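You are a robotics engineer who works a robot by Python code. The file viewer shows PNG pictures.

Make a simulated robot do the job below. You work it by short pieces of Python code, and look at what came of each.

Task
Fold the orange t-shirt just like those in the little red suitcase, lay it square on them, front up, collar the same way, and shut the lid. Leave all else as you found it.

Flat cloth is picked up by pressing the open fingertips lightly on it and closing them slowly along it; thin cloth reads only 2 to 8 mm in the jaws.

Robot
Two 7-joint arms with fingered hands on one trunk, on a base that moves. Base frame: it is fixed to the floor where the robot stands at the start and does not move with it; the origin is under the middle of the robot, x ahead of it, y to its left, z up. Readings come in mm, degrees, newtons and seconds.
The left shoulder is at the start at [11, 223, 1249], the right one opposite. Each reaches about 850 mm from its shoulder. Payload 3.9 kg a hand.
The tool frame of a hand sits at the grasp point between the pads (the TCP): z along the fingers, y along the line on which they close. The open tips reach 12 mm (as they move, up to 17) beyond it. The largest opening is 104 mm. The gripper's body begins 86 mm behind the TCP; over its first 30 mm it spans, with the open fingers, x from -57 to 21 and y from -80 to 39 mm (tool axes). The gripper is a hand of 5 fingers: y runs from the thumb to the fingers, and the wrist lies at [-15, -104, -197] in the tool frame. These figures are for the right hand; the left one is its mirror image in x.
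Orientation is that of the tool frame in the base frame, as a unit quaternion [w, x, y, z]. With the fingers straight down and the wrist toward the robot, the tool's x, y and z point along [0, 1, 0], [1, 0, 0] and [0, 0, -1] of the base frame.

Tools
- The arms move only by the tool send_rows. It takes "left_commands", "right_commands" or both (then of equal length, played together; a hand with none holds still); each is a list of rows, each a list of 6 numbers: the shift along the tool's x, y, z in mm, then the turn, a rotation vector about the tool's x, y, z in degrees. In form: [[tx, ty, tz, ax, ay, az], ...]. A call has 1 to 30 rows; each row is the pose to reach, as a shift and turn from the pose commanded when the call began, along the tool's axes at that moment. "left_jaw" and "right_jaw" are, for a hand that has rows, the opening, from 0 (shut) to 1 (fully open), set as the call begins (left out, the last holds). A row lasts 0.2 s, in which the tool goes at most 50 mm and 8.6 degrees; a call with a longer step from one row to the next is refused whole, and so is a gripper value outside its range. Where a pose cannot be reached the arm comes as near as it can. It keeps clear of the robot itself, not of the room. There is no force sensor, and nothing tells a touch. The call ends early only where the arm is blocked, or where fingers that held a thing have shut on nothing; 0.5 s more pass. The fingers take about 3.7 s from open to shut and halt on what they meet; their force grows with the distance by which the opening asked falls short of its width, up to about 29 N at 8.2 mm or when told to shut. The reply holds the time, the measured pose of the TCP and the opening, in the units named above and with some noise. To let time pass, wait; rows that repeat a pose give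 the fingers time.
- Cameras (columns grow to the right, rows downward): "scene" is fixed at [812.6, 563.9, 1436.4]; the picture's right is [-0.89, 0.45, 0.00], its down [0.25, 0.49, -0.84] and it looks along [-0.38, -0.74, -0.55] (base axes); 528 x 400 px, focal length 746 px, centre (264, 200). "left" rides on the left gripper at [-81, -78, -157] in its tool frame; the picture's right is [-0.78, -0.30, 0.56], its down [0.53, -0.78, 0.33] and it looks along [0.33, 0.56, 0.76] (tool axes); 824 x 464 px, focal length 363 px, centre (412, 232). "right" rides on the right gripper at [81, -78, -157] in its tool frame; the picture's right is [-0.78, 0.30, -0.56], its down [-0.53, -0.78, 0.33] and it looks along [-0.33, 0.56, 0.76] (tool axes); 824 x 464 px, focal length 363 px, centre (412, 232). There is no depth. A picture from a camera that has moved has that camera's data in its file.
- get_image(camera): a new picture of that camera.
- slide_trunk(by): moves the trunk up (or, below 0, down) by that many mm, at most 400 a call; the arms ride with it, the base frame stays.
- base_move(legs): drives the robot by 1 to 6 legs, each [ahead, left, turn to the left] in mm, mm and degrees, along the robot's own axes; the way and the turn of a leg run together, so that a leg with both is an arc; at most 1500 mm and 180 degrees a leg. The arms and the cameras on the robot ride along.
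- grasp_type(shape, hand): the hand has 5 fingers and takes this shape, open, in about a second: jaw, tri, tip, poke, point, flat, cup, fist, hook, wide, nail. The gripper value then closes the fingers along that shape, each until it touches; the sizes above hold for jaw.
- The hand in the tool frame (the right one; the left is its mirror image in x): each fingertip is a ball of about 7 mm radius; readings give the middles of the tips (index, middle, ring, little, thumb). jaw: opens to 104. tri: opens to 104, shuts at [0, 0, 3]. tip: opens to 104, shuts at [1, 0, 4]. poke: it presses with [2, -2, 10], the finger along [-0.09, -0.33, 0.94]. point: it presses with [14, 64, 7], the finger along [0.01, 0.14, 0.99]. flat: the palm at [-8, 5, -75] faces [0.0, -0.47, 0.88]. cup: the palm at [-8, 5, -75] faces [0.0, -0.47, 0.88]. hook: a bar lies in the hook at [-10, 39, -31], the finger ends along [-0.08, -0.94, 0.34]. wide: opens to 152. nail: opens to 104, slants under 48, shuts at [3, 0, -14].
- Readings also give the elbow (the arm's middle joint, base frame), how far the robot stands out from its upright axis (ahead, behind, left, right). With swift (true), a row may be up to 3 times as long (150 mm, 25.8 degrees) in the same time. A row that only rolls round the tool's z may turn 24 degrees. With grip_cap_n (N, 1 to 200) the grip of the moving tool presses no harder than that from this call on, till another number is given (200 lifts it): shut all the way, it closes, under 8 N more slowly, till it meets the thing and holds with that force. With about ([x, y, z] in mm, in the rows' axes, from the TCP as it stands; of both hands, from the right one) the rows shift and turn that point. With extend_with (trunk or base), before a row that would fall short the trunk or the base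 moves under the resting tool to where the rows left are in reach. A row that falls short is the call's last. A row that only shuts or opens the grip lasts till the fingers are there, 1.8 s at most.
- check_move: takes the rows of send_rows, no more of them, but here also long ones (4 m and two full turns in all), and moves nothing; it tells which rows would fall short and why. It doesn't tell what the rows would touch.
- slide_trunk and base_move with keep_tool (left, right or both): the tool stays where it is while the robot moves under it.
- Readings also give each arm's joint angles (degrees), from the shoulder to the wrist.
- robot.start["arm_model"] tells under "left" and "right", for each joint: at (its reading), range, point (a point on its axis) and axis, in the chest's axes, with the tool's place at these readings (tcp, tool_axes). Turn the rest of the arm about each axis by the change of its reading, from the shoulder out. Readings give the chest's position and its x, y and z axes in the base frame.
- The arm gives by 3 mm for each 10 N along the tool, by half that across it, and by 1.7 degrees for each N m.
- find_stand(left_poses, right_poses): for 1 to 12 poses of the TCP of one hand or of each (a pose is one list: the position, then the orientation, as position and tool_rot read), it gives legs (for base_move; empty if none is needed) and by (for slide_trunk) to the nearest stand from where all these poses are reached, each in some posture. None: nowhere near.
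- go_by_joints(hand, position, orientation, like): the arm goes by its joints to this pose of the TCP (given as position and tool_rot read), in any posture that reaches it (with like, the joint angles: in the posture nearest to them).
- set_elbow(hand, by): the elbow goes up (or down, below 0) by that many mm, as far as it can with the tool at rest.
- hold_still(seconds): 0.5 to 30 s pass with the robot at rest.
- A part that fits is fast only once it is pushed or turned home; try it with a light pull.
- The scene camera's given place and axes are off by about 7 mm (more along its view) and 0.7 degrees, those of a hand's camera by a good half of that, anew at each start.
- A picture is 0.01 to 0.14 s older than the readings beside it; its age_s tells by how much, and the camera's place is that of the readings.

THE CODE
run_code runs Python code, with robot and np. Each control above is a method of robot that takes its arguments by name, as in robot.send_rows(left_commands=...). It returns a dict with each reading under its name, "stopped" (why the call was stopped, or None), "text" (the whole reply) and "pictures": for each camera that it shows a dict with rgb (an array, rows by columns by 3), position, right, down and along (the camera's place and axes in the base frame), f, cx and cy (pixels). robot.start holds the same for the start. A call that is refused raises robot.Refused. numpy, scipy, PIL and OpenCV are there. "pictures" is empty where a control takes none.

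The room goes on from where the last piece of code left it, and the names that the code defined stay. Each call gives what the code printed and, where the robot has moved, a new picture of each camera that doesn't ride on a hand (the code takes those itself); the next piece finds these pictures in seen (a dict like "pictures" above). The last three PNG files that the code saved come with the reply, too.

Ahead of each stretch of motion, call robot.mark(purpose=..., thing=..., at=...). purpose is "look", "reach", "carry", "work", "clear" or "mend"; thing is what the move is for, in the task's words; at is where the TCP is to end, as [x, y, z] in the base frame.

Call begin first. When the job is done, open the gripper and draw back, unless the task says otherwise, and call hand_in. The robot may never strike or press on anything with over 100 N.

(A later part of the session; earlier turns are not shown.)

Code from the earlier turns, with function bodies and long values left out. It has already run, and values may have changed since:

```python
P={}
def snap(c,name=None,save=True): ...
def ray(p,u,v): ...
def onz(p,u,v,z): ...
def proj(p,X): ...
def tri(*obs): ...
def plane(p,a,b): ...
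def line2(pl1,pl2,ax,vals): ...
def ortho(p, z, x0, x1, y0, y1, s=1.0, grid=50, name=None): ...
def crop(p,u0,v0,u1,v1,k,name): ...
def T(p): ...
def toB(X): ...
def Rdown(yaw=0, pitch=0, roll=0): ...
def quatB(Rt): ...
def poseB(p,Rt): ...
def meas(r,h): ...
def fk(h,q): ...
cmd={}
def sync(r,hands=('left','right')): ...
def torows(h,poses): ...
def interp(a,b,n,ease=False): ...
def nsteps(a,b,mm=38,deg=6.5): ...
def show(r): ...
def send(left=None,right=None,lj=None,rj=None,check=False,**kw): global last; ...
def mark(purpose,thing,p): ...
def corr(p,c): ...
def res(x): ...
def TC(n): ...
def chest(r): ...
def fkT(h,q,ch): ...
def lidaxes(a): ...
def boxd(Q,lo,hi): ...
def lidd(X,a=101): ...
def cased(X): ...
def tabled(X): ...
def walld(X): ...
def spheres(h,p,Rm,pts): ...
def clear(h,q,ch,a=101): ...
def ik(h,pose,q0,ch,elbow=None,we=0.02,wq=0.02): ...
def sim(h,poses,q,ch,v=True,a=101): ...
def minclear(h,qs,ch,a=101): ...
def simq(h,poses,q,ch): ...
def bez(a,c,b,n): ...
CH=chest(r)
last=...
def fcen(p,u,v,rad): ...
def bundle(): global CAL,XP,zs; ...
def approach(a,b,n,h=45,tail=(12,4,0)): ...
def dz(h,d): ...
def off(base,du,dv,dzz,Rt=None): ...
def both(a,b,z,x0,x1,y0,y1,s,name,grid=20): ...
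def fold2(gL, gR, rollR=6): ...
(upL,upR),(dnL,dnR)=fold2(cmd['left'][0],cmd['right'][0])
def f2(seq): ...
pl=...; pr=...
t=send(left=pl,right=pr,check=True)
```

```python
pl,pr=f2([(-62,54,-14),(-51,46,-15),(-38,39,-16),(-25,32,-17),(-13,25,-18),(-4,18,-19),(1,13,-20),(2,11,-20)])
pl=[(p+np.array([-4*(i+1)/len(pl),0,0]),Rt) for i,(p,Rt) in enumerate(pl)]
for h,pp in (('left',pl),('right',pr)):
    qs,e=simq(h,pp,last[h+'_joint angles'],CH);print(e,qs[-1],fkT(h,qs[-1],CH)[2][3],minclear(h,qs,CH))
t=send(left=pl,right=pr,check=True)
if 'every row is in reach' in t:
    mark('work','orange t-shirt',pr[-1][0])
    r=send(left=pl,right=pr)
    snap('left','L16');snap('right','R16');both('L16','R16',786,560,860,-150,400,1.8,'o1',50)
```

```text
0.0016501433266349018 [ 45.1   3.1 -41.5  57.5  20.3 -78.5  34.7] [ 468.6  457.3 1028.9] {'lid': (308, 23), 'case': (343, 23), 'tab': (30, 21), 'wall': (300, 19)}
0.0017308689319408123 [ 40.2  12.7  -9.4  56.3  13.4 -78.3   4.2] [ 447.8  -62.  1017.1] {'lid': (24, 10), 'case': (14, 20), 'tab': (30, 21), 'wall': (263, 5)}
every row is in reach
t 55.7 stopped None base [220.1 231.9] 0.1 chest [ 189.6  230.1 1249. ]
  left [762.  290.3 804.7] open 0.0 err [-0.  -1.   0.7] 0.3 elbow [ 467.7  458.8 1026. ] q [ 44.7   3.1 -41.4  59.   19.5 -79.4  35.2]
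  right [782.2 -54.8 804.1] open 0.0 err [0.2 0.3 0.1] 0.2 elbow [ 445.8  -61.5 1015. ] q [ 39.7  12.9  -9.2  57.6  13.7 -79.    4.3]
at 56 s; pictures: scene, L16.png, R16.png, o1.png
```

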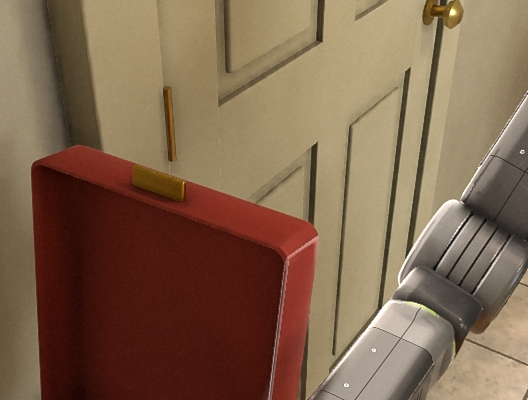

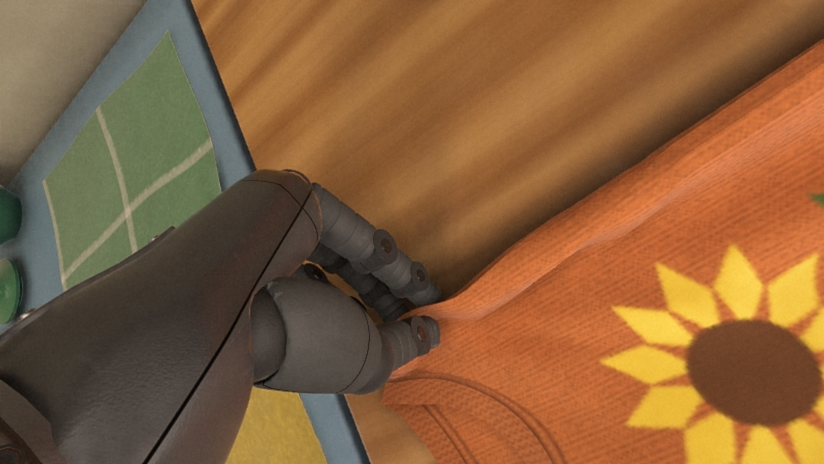

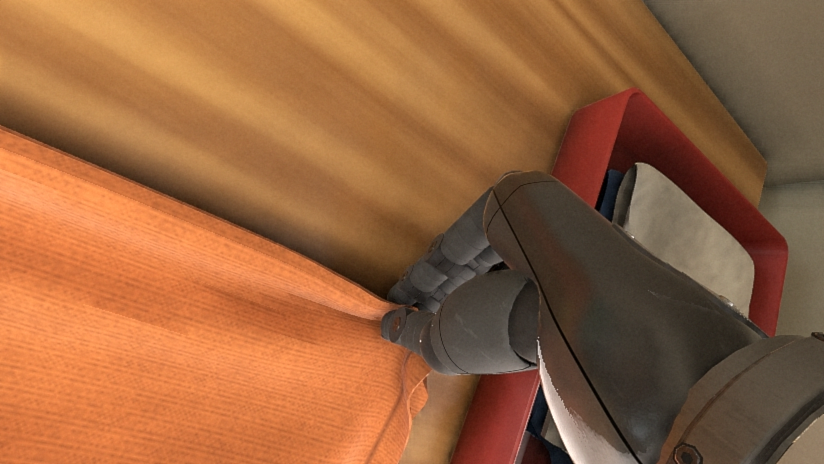

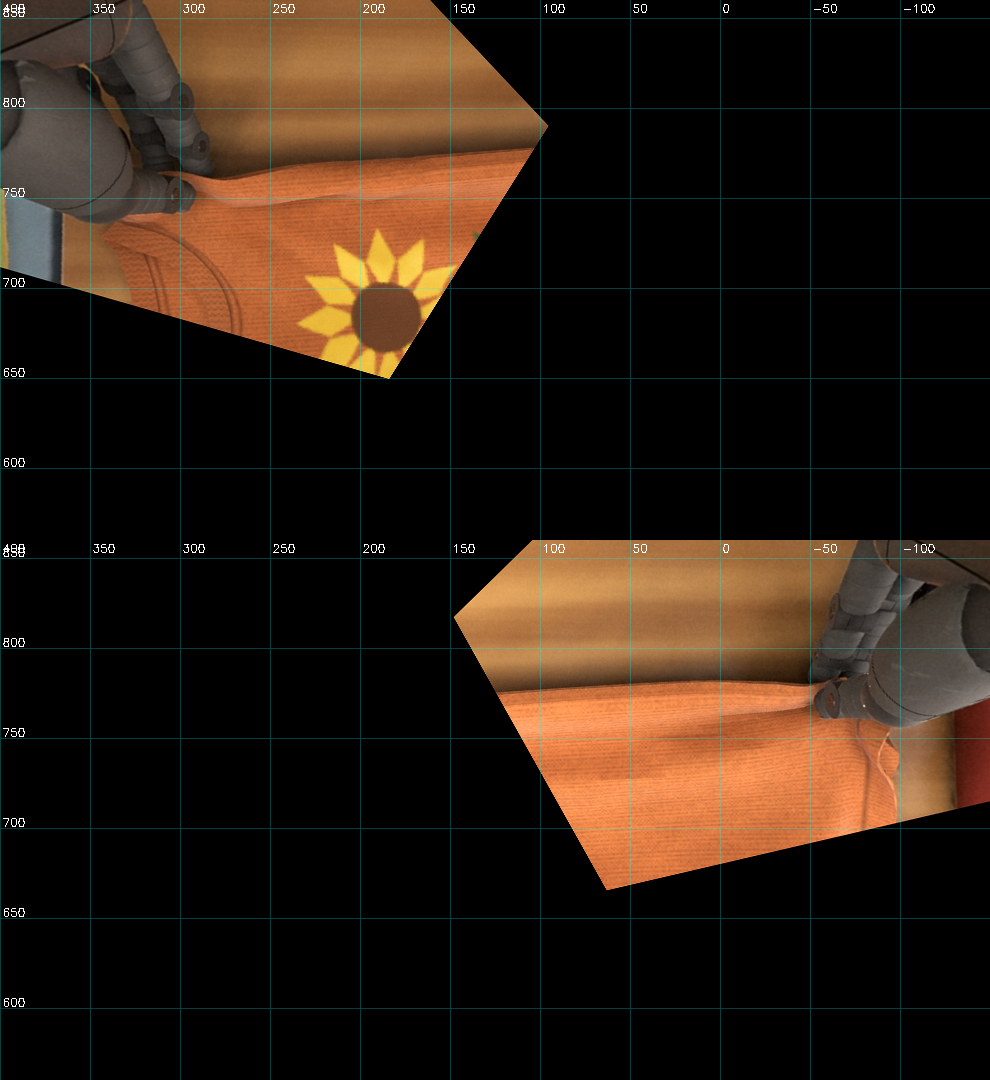

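```python
bL,bR=cmd['left'],cmd['right']
pl=[];pr=[]
for du,dh in [(4,0),(8,1),(11,2),(14,3),(17,4),(20,6),(23,10),(25,18),(26,34)]:
    pl.append(off(bL,du,0,dh));pr.append(off(bR,du,0,dh))
hL=(np.array([670,290,945.]),Rdown(-45,0));hR=(np.array([735,65,935.]),Rdown(45,0))
pl+=bez(pl[-1],[770,295,930],hL,9);pr+=bez(pr[-1],[800,20,910],hR,9)
for h,pp in (('left',pl),('right',pr)):
    qs,e=simq(h,pp,last[h+'_joint angles'],CH);print(e,qs[-1],fkT(h,qs[-1],CH)[2][3],minclear(h,qs,CH))
t=send(left=pl,right=pr,check=True)
```

```text
0.0021462156550511244 [ 35.9  23.5 -38.5 108.1  42.  -81.3   3.7] [ 417.6  572.1 1011.8] {'lid': (323, 23), 'case': (343, 23), 'tab': (30, 21), 'wall': (274, 19)}
0.00197675107854133 [ 31.8  14.6 -10.4  93.5  39.6 -89.2 -26.9] [409.9 -72.1 989.1] {'lid': (24, 10), 'case': (14, 20), 'tab': (30, 21), 'wall': (254, 19)}
every row is in reach
at 56 s; pictures: scene
```

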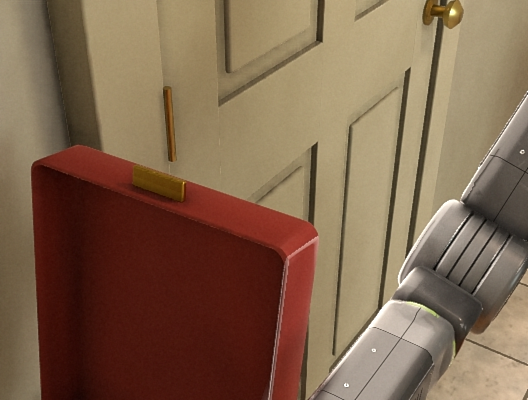

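```python
mark('clear','orange t-shirt',pr[-1][0])
r=send(left=pl,right=pr,lj=0.46,rj=0.46)
snap('left','L17');snap('right','R17');both('L17','R17',788,540,860,-150,400,1.8,'o1',50)
```

```text
t 60.7 stopped None base [220.1 231.9] 0.1 chest [ 188.7  230.9 1249.3]
  left [669.5 289.5 945.6] open 46.4 err [-0.5 -0.5  0.6] 0.1 elbow [ 418.8  572.6 1011. ] q [ 36.1  23.5 -38.7 108.6  41.9 -81.7   4.3]
  right [734.4  65.1 935. ] open 47.4 err [-0.6  0.1  0. ] 0.4 elbow [410.2 -70.6 989. ] q [ 31.7  14.6 -10.1  94.   39.7 -89.9 -26.8]
at 61 s; pictures: scene, L17.png, R17.png, o1.png
```

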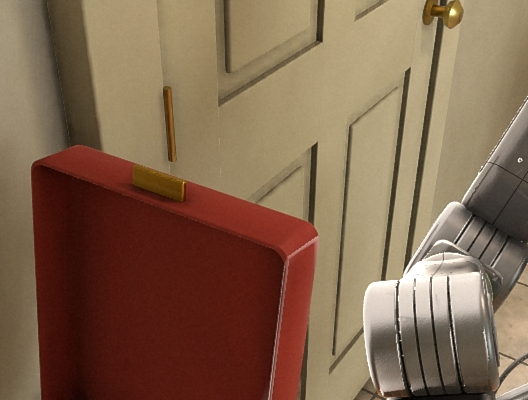

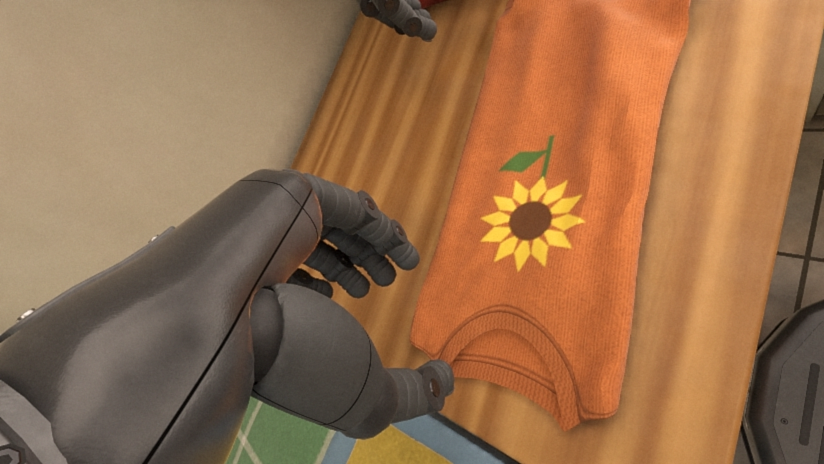

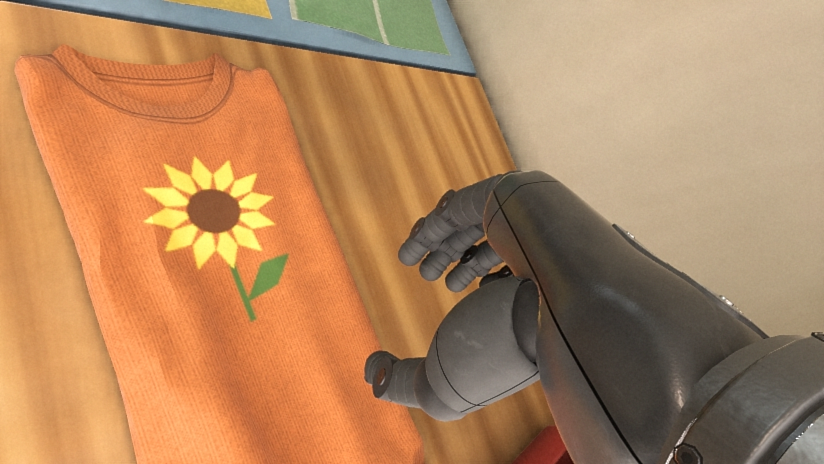

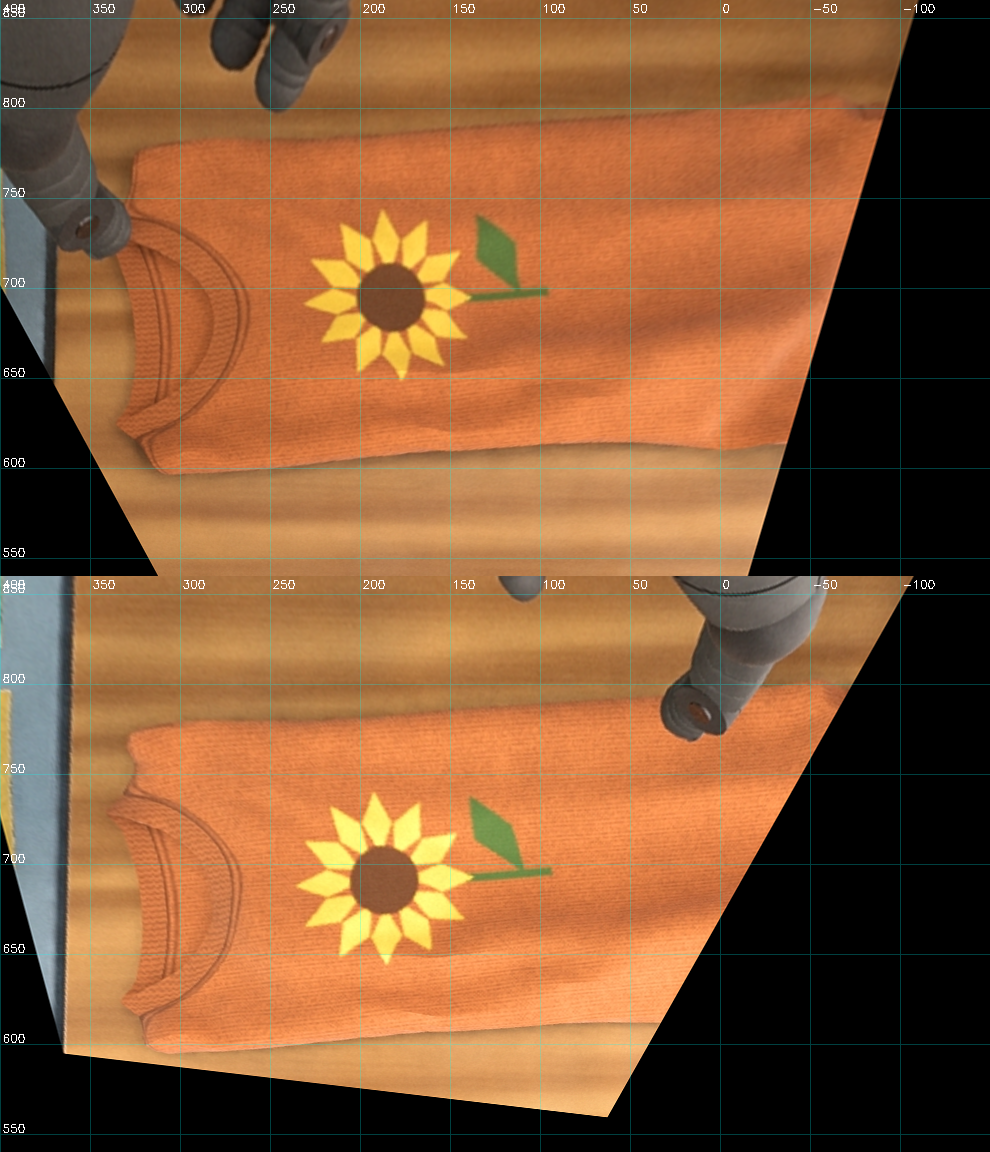

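```python
def hh(qL,qR,ch):
    a=spheres('left',*fkT('left',qL,ch));b=spheres('right',*fkT('right',qR,ch))
    d=np.linalg.norm(a[:,None,:3]-b[None,:,:3],axis=-1)-a[:,None,3]-b[None,:,3];i=np.unravel_index(d.argmin(),d.shape);return int(d.min()),int(i[0]),int(i[1])
def sim2(pl,pr,ch=None,q0=None):
    ch=ch or CH;q0=q0 or (last['left_joint angles'],last['right_joint angles'])
    ql,e1=simq('left',pl,q0[0],ch);qr,e2=simq('right',pr,q0[1],ch)
    print('L',round(e1,1),ql[-1].round(),fkT('left',ql[-1],ch)[2][3],minclear('left',ql,ch));print('R',round(e2,1),qr[-1].round(),fkT('right',qr[-1],ch)[2][3],minclear('right',qr,ch));print('hands',min(hh(a,b,ch) for a,b in zip(ql,qr)))
    return ql[-1],qr[-1]
a3=3.7
GL=(np.array([631,106.5,792.]),Rdown(-90+a3,1));GR=(np.array([765,115.5,792.]),Rdown(90+a3,1))
pl=approach(cmd['left'],GL,9,tail=(14,6,0));pr=approach(cmd['right'],GR,9,tail=(14,6,0))
qq=sim2(pl,pr)
def f3(seq):
    pl=[];pr=[]
    for dv,Hh,pt in seq:   # pt>0: fingers of both hands lean toward +v
        sh=np.array([-np.sin(np.radians(a3))*dv,dv,Hh+1.]);k=min(1,Hh/40)
        pl.append((GL[0]+sh+[-1*k,0,0],Rdown(-90+a3,-pt)));pr.append((GR[0]+sh+[1*k,0,0],Rdown(90+a3,pt)))
    return pl,pr
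up3=[(2,9,0),(9,24,0),(22,44,0),(41,67,0),(63,91,0),(87,115,0),(112,139,0),(137,161,0),(162,180,0),(186,194,0),(207,202,0),(222,205,0),(230,205,0)]
dn3=[(226,199,0),(215,189,1),(198,177,2),(177,162,3),(154,144,4),(130,124,6),(106,103,8),(82,82,10),(58,62,12),(36,44,14),(17,29,15),(3,19,16),(-6,14,16)]
qq=sim2(*f3(up3),q0=qq);qq=sim2(*f3(dn3),q0=qq)
t=send(left=pl,right=pr,check=True)
```

```text
L 0.0 [ 38.   1. -56.  68.  56. -61. -42.] [437.3 441.1 999.1] {'lid': (191, 21), 'case': (193, 20), 'tab': (33, 21), 'wall': (394, 20)}
R 0.0 [ 51.   5. -20.  30.  57. -81. -95.] [ 493.5  -13.8 1059.8] {'lid': (54, 10), 'case': (160, 13), 'tab': (33, 21), 'wall': (281, 5)}
hands (41, 20, 19)
L 0.0 [ 43.  34. -36. 109.  79. -89. -34.] [ 426.9  627.4 1058.2] {'lid': (192, 21), 'case': (195, 20), 'tab': (43, 21), 'wall': (434, 13)}
R 0.0 [ 63. -15. -26.  45.  50. -89. -59.] [ 515.    99.7 1124. ] {'lid': (83, 7), 'case': (172, 13), 'tab': (43, 21), 'wall': (286, 13)}
hands (53, 16, 17)
L 0.0 [ 47.  -7. -63.  61.  48. -73. -31.] [ 466.5  393.7 1034.4] {'lid': (175, 19), 'case': (177, 20), 'tab': (36, 21), 'wall': (429, 13)}
R 0.8 [  60.    5.  -11.    8.   66.  -82. -113.] [ 519.   -19.8 1102.9] {'lid': (56, 9), 'case': (113, 13), 'tab': (51, 22), 'wall': (282, 13)}
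hands (53, 16, 17)
every row is in reach
at 61 s; pictures: scene
```

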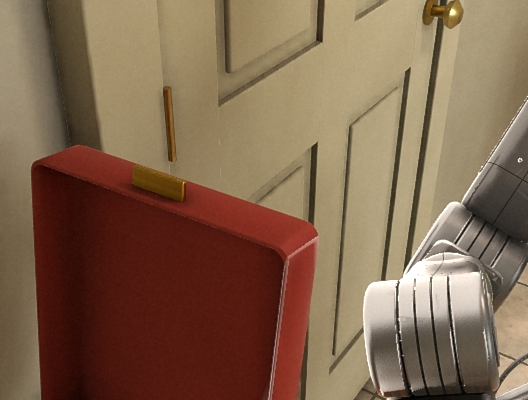

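```python
mark('reach','orange t-shirt',GR[0])
r=send(left=pl,right=pr)
print(r['left_fingertips'],r['right_fingertips'])
snap('left','L18');snap('right','R18');both('L18','R18',786,540,860,-150,400,1.8,'o1',50)
```

```text
t 63.6 stopped None base [220.1 231.9] 0.1 chest [ 187.9  230.5 1249.4]
  left [630.5 105.4 795.3] open 46.6 err [-0.5 -1.1  3.3] 0.3 elbow [ 439.3  444.2 1000. ] q [ 38.8   1.3 -57.4  69.6  55.8 -60.9 -40.6]
  right [764.8 115.6 794.8] open 47.8 err [-0.2  0.1  2.8] 0.1 elbow [ 492.7  -19.5 1058. ] q [ 51.2   6.3 -23.9  32.5  60.9 -80.6 -93. ]
[[-5.5, 31.1, 3.7], [11.0, 30.5, 3.6], [26.7, 30.9, 0.5], [42.7, 34.5, -12.1], [-0.2, -31.6, 3.2]] [[5.8, 30.9, 4.1], [-10.2, 30.0, 3.9], [-27.9, 31.2, 0.4], [-42.2, 32.9, -11.6], [0.7, -33.2, 3.0]]
at 64 s; pictures: scene, L18.png, R18.png, o1.png
```

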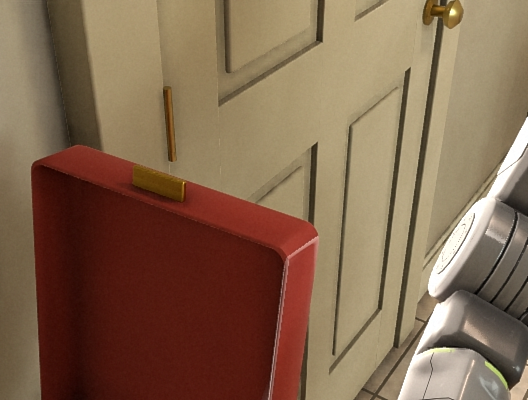

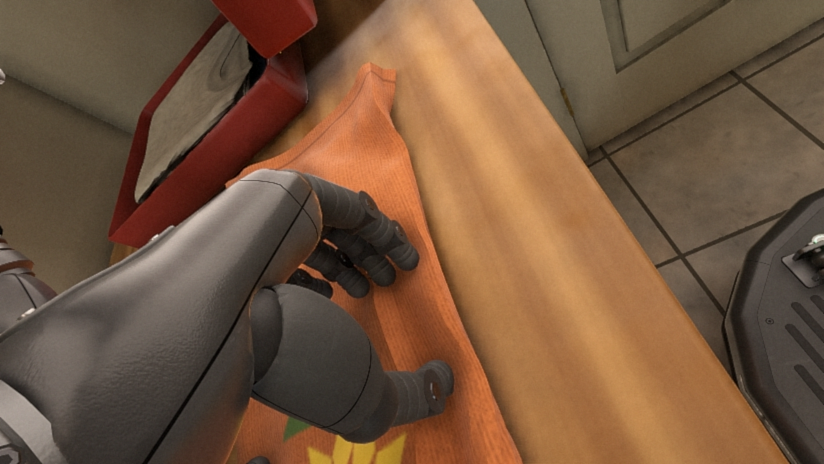

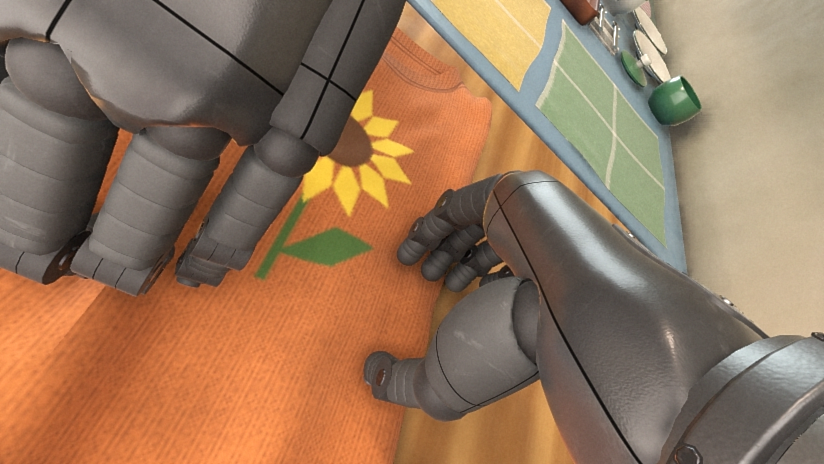

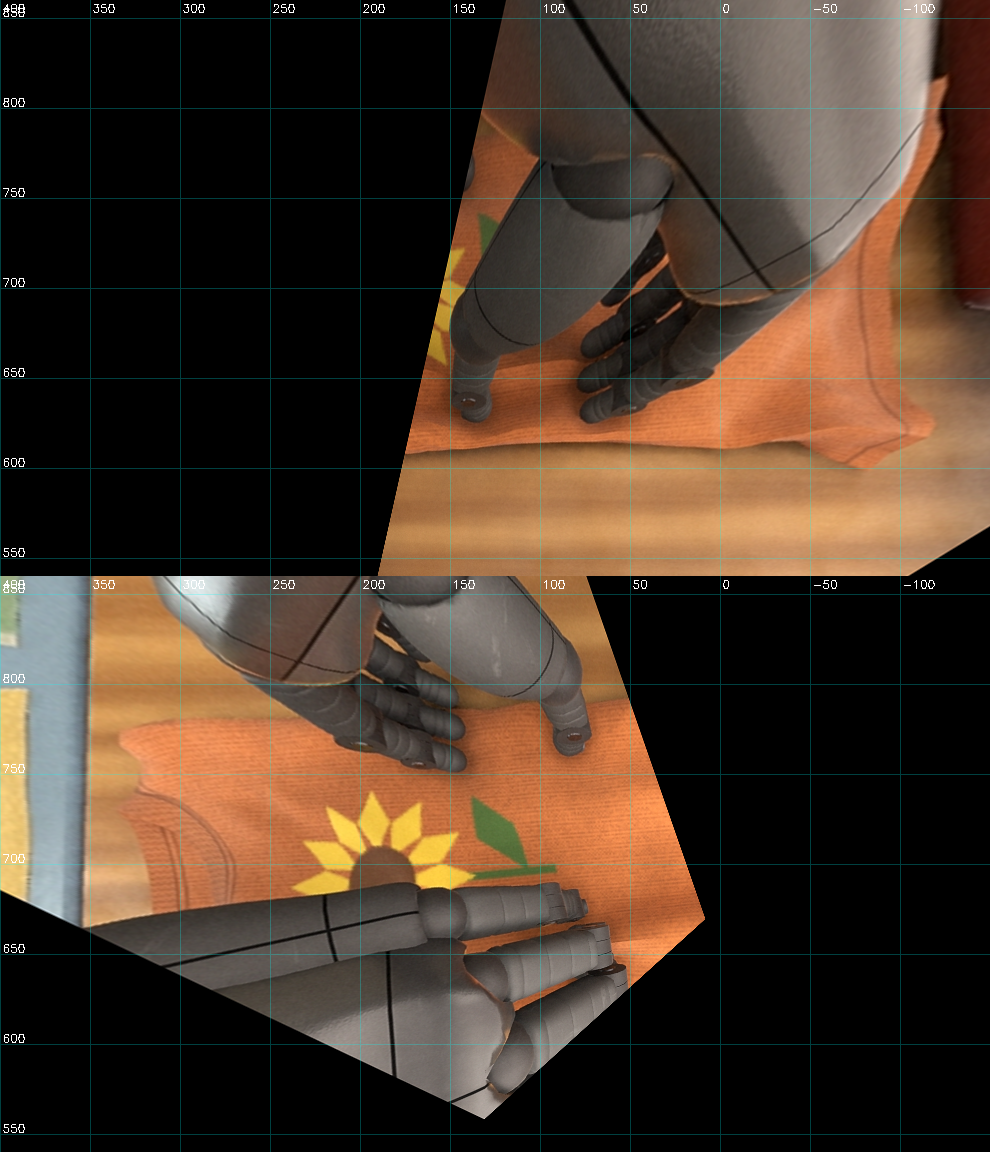

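```python
crop(P['L18'],210,40,450,220,4.4,'c1');crop(P['L17'],480,0,720,120,4,'c2')
c=TC('L18')
for z in (783,795,805):print(z,onz(c,371,63,z),onz(c,396,71,z),onz(c,390,120,z),onz(c,226,185,z))
```

```text
783 [ 617.4 -117.6  783. ] [599.6 -84.4 783. ] [617.1 -41.3 783. ] [ 819.9 -127.5  783. ]
795 [612.2 -95.7 795. ] [595.7 -65.  795. ] [611.9 -25.2 795. ] [ 799.3 -104.8  795. ]
805 [607.8 -77.4 805. ] [592.4 -48.8 805. ] [607.5 -11.7 805. ] [782.1 -85.9 805. ]
at 64 s; pictures: c1.png, c2.png
```

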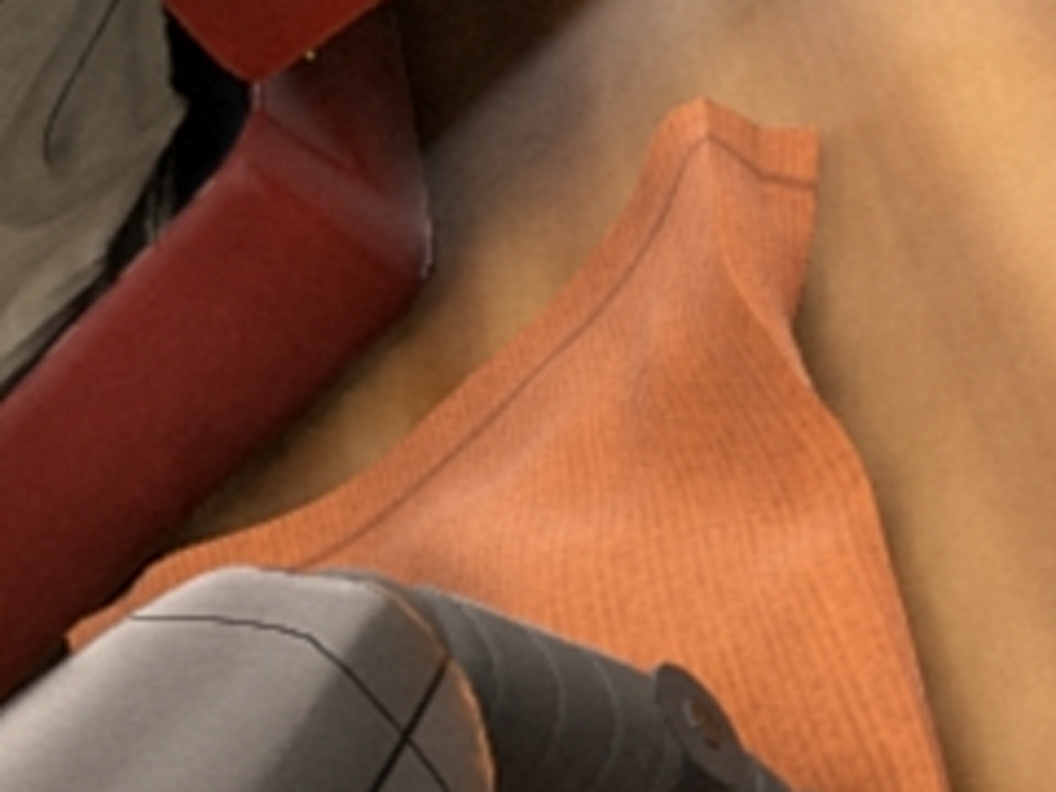

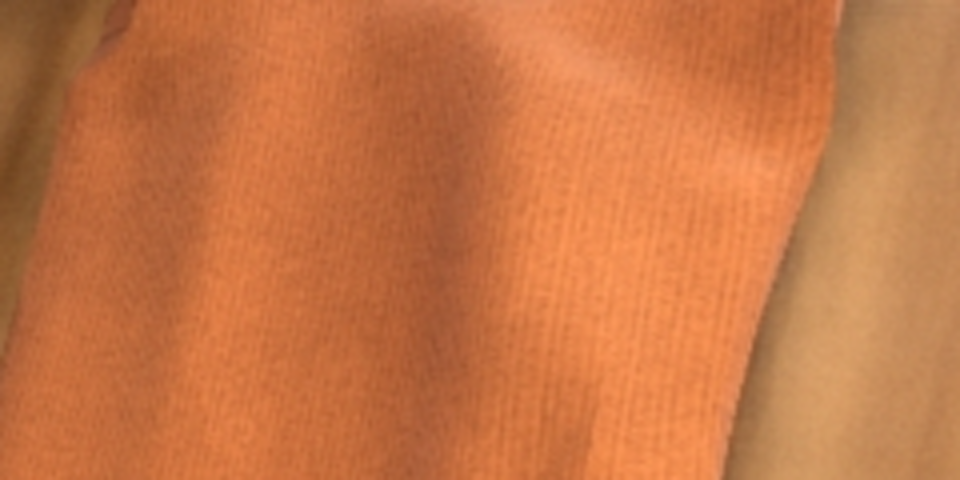

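```python
mark('work','orange t-shirt',cmd['right'][0])
r=send(left=[cmd['left']],right=[cmd['right']],lj=0,rj=0,grip_cap_n=16)
print(r['left_fingertips'],r['right_fingertips'])
snap('left','L19');snap('right','R19');
```

```text
t 66.9 stopped None base [220.1 231.9] 0.1 chest [ 188.1  230.4 1249.3]
  left [631.4 104.6 796.4] open 0.0 err [ 0.4 -1.9  4.4] 0.4 elbow [ 440.2  443.7 1000. ] q [ 38.8   1.2 -57.4  69.6  55.8 -60.9 -40.8]
  right [765.7 116.4 795.6] open 0.0 err [0.7 0.9 3.6] 0.2 elbow [ 492.7  -19.5 1059. ] q [ 51.3   6.2 -23.8  32.5  60.9 -80.6 -93. ]
[[-9.8, 3.1, 4.3], [9.7, 5.1, 4.1], [28.2, 1.6, 1.7], [41.5, 1.3, -11.6], [0.2, -15.2, 4.3]] [[7.1, 4.8, 3.9], [-10.8, 5.6, 5.1], [-27.3, -0.8, -0.2], [-41.5, 2.2, -12.2], [-1.5, -13.3, 4.5]]
at 67 s; pictures: scene, L19.png, R19.png
```

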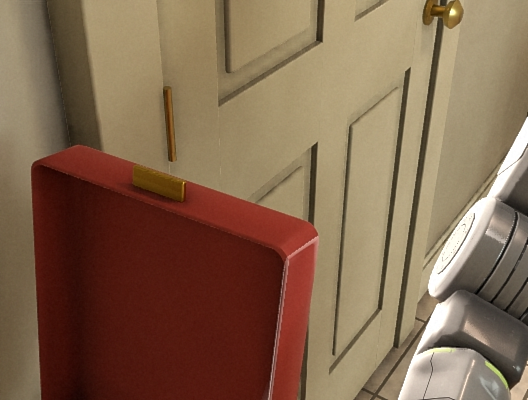

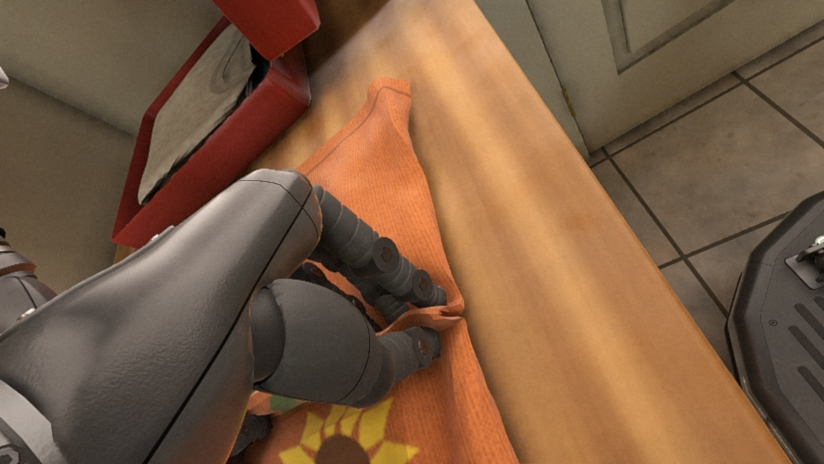

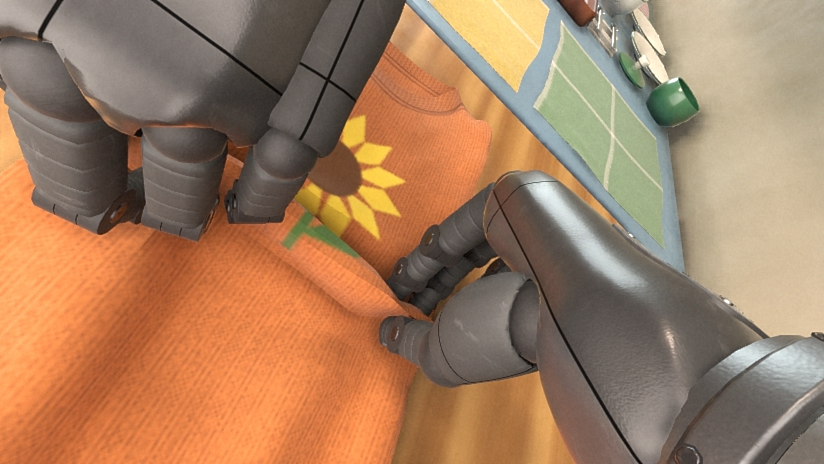

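```python
up3=[(2,9,0),(8,24,0),(20,44,0),(38,67,0),(59,91,0),(82,115,0),(106,139,0),(130,162,0),(154,182,0),(178,198,0),(201,209,0),(221,214,0),(234,215,0),(239,215,0)]
pl,pr=f3(up3);sim2(pl,pr)
t=send(left=pl,right=pr,check=True)
if 'every row is in reach' in t:
    mark('work','orange t-shirt',pr[-1][0])
    r=send(left=pl,right=pr)
    print(r['left_fingertips'],r['right_fingertips'])
    snap('left','L20');snap('right','R20')
```

```text
L 0.0 [ 44.  36. -36. 109.  82. -89. -33.] [ 427.1  635.7 1066.2] {'lid': (192, 21), 'case': (195, 20), 'tab': (43, 21), 'wall': (434, 13)}
R 0.0 [ 66. -15. -30.  44.  54. -87. -57.] [ 519.7   99.1 1134.9] {'lid': (79, 7), 'case': (172, 13), 'tab': (43, 21), 'wall': (286, 13)}
hands (53, 16, 17)
every row is in reach
t 71.1 stopped None base [220.1 231.9] 0.1 chest [ 189.6  232.7 1248.1]
  left [ 613.7  344.9 1008.3] open 0.0 err [-0.8 -0.6  0.3] 0.2 elbow [ 429.   635.1 1064. ] q [ 44.4  35.6 -35.7 110.1  81.2 -89.6 -32.1]
  right [ 750.6  354.9 1008.3] open 0.0 err [0.  0.4 0.3] 0.2 elbow [ 538.6   60.2 1160. ] q [ 72.4  -6.3 -55.2  45.7  79.8 -77.8 -51.6]
[[-7.2, 3.6, 3.7], [10.8, 5.0, 3.6], [28.2, 1.6, 1.7], [42.4, 1.0, -12.1], [0.9, -13.9, 3.5]] [[7.1, 4.8, 3.9], [-10.8, 5.6, 5.1], [-27.3, -0.8, -0.2], [-41.5, 2.2, -12.2], [-1.5, -13.3, 4.5]]
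at 73 s; pictures: scene, L20.png, R20.png
```

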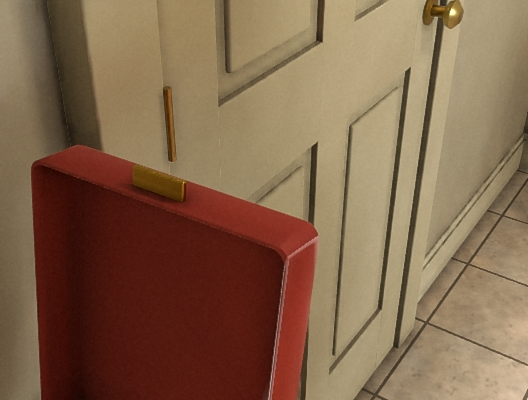

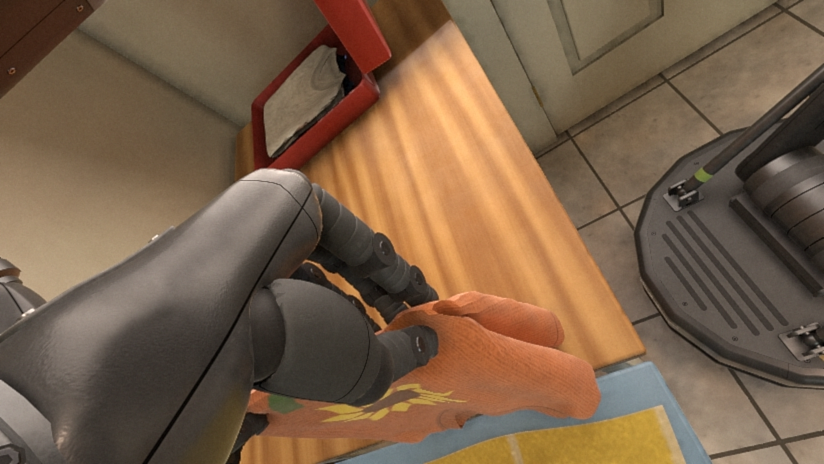

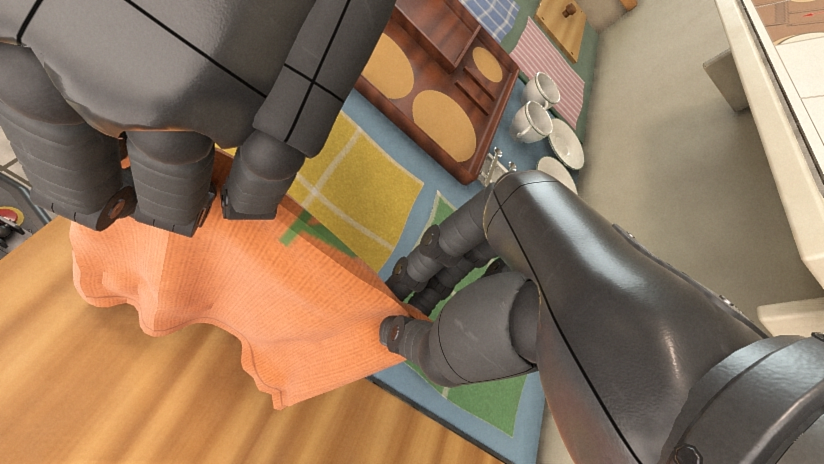

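```python
c=TC('R20')
for px in [(278,409),(243,365),(215,322),(150,335),(100,307),(74,280),(72,235)]:
    print(px,onz(c,*px,830))
c=TC('L20')
for px in [(560,345),(552,312),(598,405),(585,420),(520,410),(460,428),(415,442),(320,437)]:
    print(px,onz(c,*px,812))
for z in (100,200,300):
    pts=np.array([onz(c,*px,z)[:2] for px in [(745,128),(686,153),(650,192),(635,232),(643,280),(668,328),(720,363),(790,387)]])
    print(z,np.linalg.norm(pts-[220,232],axis=1))
crop(P['R20'],50,170,430,430,2.8,'c1');crop(P['L20'],240,260,620,464,2.8,'c2')
```

```text
(278, 409) [764.6 301.8 830. ]
(243, 365) [721.5 318.4 830. ]
(215, 322) [684.3 336.3 830. ]
(150, 335) [652.8 307.7 830. ]
(100, 307) [615.5 309.2 830. ]
(74, 280) [591.5 316.6 830. ]
(72, 235) [569.3 341.4 830. ]
(560, 345) [592.8 348.7 812. ]
(552, 312) [586.5 320.5 812. ]
(598, 405) [586.5 399.6 812. ]
(585, 420) [600.7 406.6 812. ]
(520, 410) [648.1 385.3 812. ]
(460, 428) [709.4 383.2 812. ]
(415, 442) [761.8 381.8 812. ]
(320, 437) [890.  344.4 812. ]
100 [341.5 327.5 297.3 276.4 255.6 261.6 255.7 257.4]
200 [282.6 280.2 266.6 261.3 255.8 269.1 265.3 263.2]
300 [225.8 237.1 241.2 250.8 258.4 276.9 274.9 269.9]
at 73 s; pictures: c1.png, c2.png
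```

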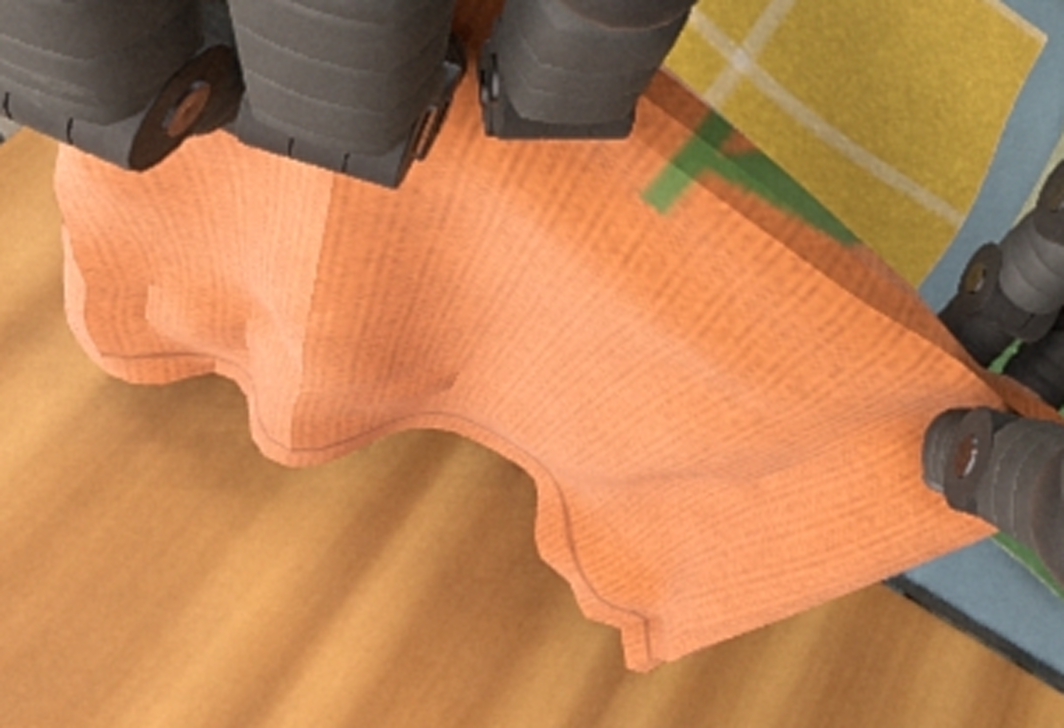

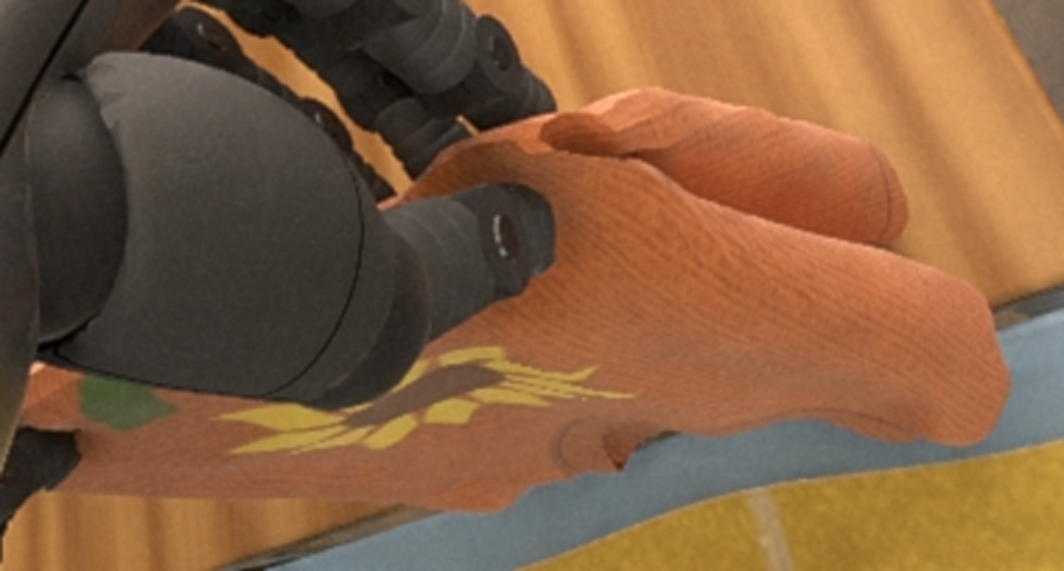

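```python
dn3=[(238,206,0),(234,193,0),(224,181,0),(206,170,1),(183,159,1),(158,145,2),(132,128,2),(106,109,3),(80,88,4),(55,68,5),(31,50,6),(9,35,7),(-10,24,8),(-23,17,8),(-29,14,8)]
pl,pr=f3(dn3)
sh=[np.array([-8*min(1,i/8),0,0]) for i in range(len(pl))]
pl=[(p+s,Rt) for (p,Rt),s in zip(pl,sh)];pr=[(p+s,Rt) for (p,Rt),s in zip(pr,sh)]
sim2(pl,pr)
t=send(left=pl,right=pr,check=True)
```

```text
L 0.0 [ 44.  -6. -61.  64.  50. -67. -33.] [ 455.7  399.  1021.6] {'lid': (157, 21), 'case': (159, 20), 'tab': (42, 21), 'wall': (438, 13)}
R 0.0 [ 54.  16. -46.  32.  92. -77. -97.] [ 493.2  -69.3 1073.9] {'lid': (29, 8), 'case': (131, 13), 'tab': (52, 21), 'wall': (279, 5)}
hands (53, 16, 17)
every row is in reach
at 73 s; pictures: scene
```

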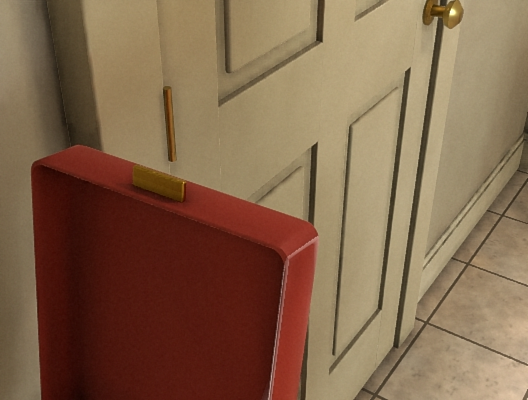

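```python
mark('work','orange t-shirt',pr[-1][0])
r=send(left=pl[:10],right=pr[:10])
snap('left','L21');snap('right','R21');sim2(pl[10:],pr[10:]);
```

```text
t 76.1 stopped None base [220.1 231.9] 0.1 chest [ 189.6  230.6 1248.4]
  left [618.7 160.4 861.4] open 0.0 err [ 0.3 -1.1  0.4] 0.2 elbow [ 452.4  489.9 1012.9] q [ 41.9   9.1 -56.2  87.1  55.4 -75.7 -30. ]
  right [754.8 170.9 860.7] open 0.0 err [ 0.3  0.4 -0.3] 0.3 elbow [ 501.9  -72.6 1088. ] q [ 58.1  17.2 -59.6  51.2  95.  -70.6 -75.3]
L 0.0 [ 44.  -6. -61.  64.  50. -67. -33.] [ 456.4  399.5 1022.3] {'lid': (157, 21), 'case': (159, 20), 'tab': (42, 21), 'wall': (438, 13)}
R 0.0 [ 56.  17. -55.  32. 101. -75. -97.] [ 496.3  -75.8 1081.8] {'lid': (23, 7), 'case': (131, 13), 'tab': (52, 21), 'wall': (271, 5)}
hands (53, 16, 17)
at 76 s; pictures: scene, L21.png, R21.png
```

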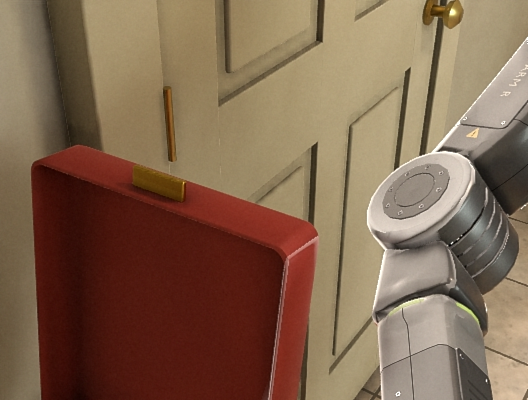

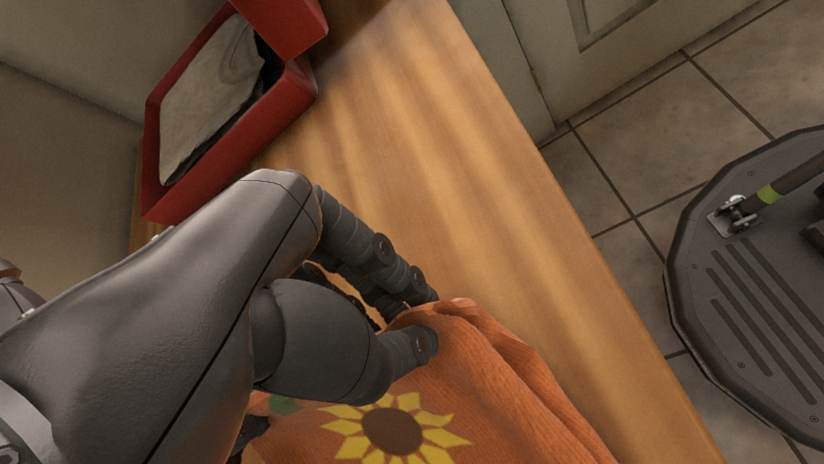

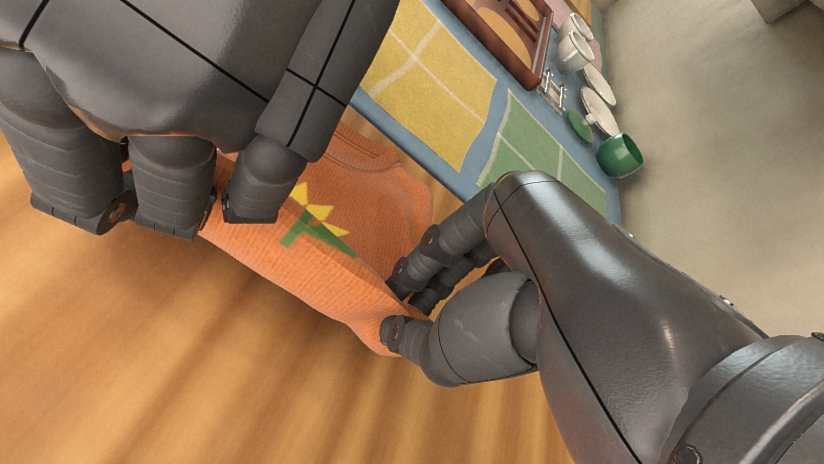

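```python
pl,pr=f3([(43,58,5),(26,44,5),(9,31,5),(-5,21,5),(-12,15,5),(-14,13,5)])
s=np.array([-8,0,0])
pl=[(p+s,Rt) for (p,Rt) in pl];pr=[(p+s,Rt) for (p,Rt) in pr]
sim2(pl,pr)
r=send(left=pl,right=pr)
snap('left','L22');snap('right','R22');both('L22','R22',795,540,860,-50,400,2,'o1',50)
```

```text
L 0.0 [ 42.  -2. -60.  68.  51. -66. -35.] [ 450.1  421.9 1012.1] {'lid': (174, 21), 'case': (176, 20), 'tab': (43, 21), 'wall': (440, 13)}
R 0.0 [ 56.  17. -57.  36.  98. -72. -92.] [ 496.   -73.9 1080.4] {'lid': (31, 7), 'case': (148, 13), 'tab': (49, 21), 'wall': (273, 5)}
hands (53, 16, 17)
t 77.8 stopped None base [220.1 231.9] 0.1 chest [ 189.3  229.9 1249. ]
  left [623.3  91.3 806.3] open 0.0 err [-0.3 -1.2  0.3] 0.2 elbow [ 457.4  427.7 1018. ] q [ 43.6  -1.5 -63.3  68.7  53.8 -64.6 -32.5]
  right [758.5 100.9 806.1] open 0.0 err [ 0.3 -0.6  0.1] 0.3 elbow [ 494.1  -76.1 1078. ] q [ 55.6  17.8 -56.4  37.8  97.1 -72.6 -91.2]
at 78 s; pictures: scene, L22.png, R22.png, o1.png
```

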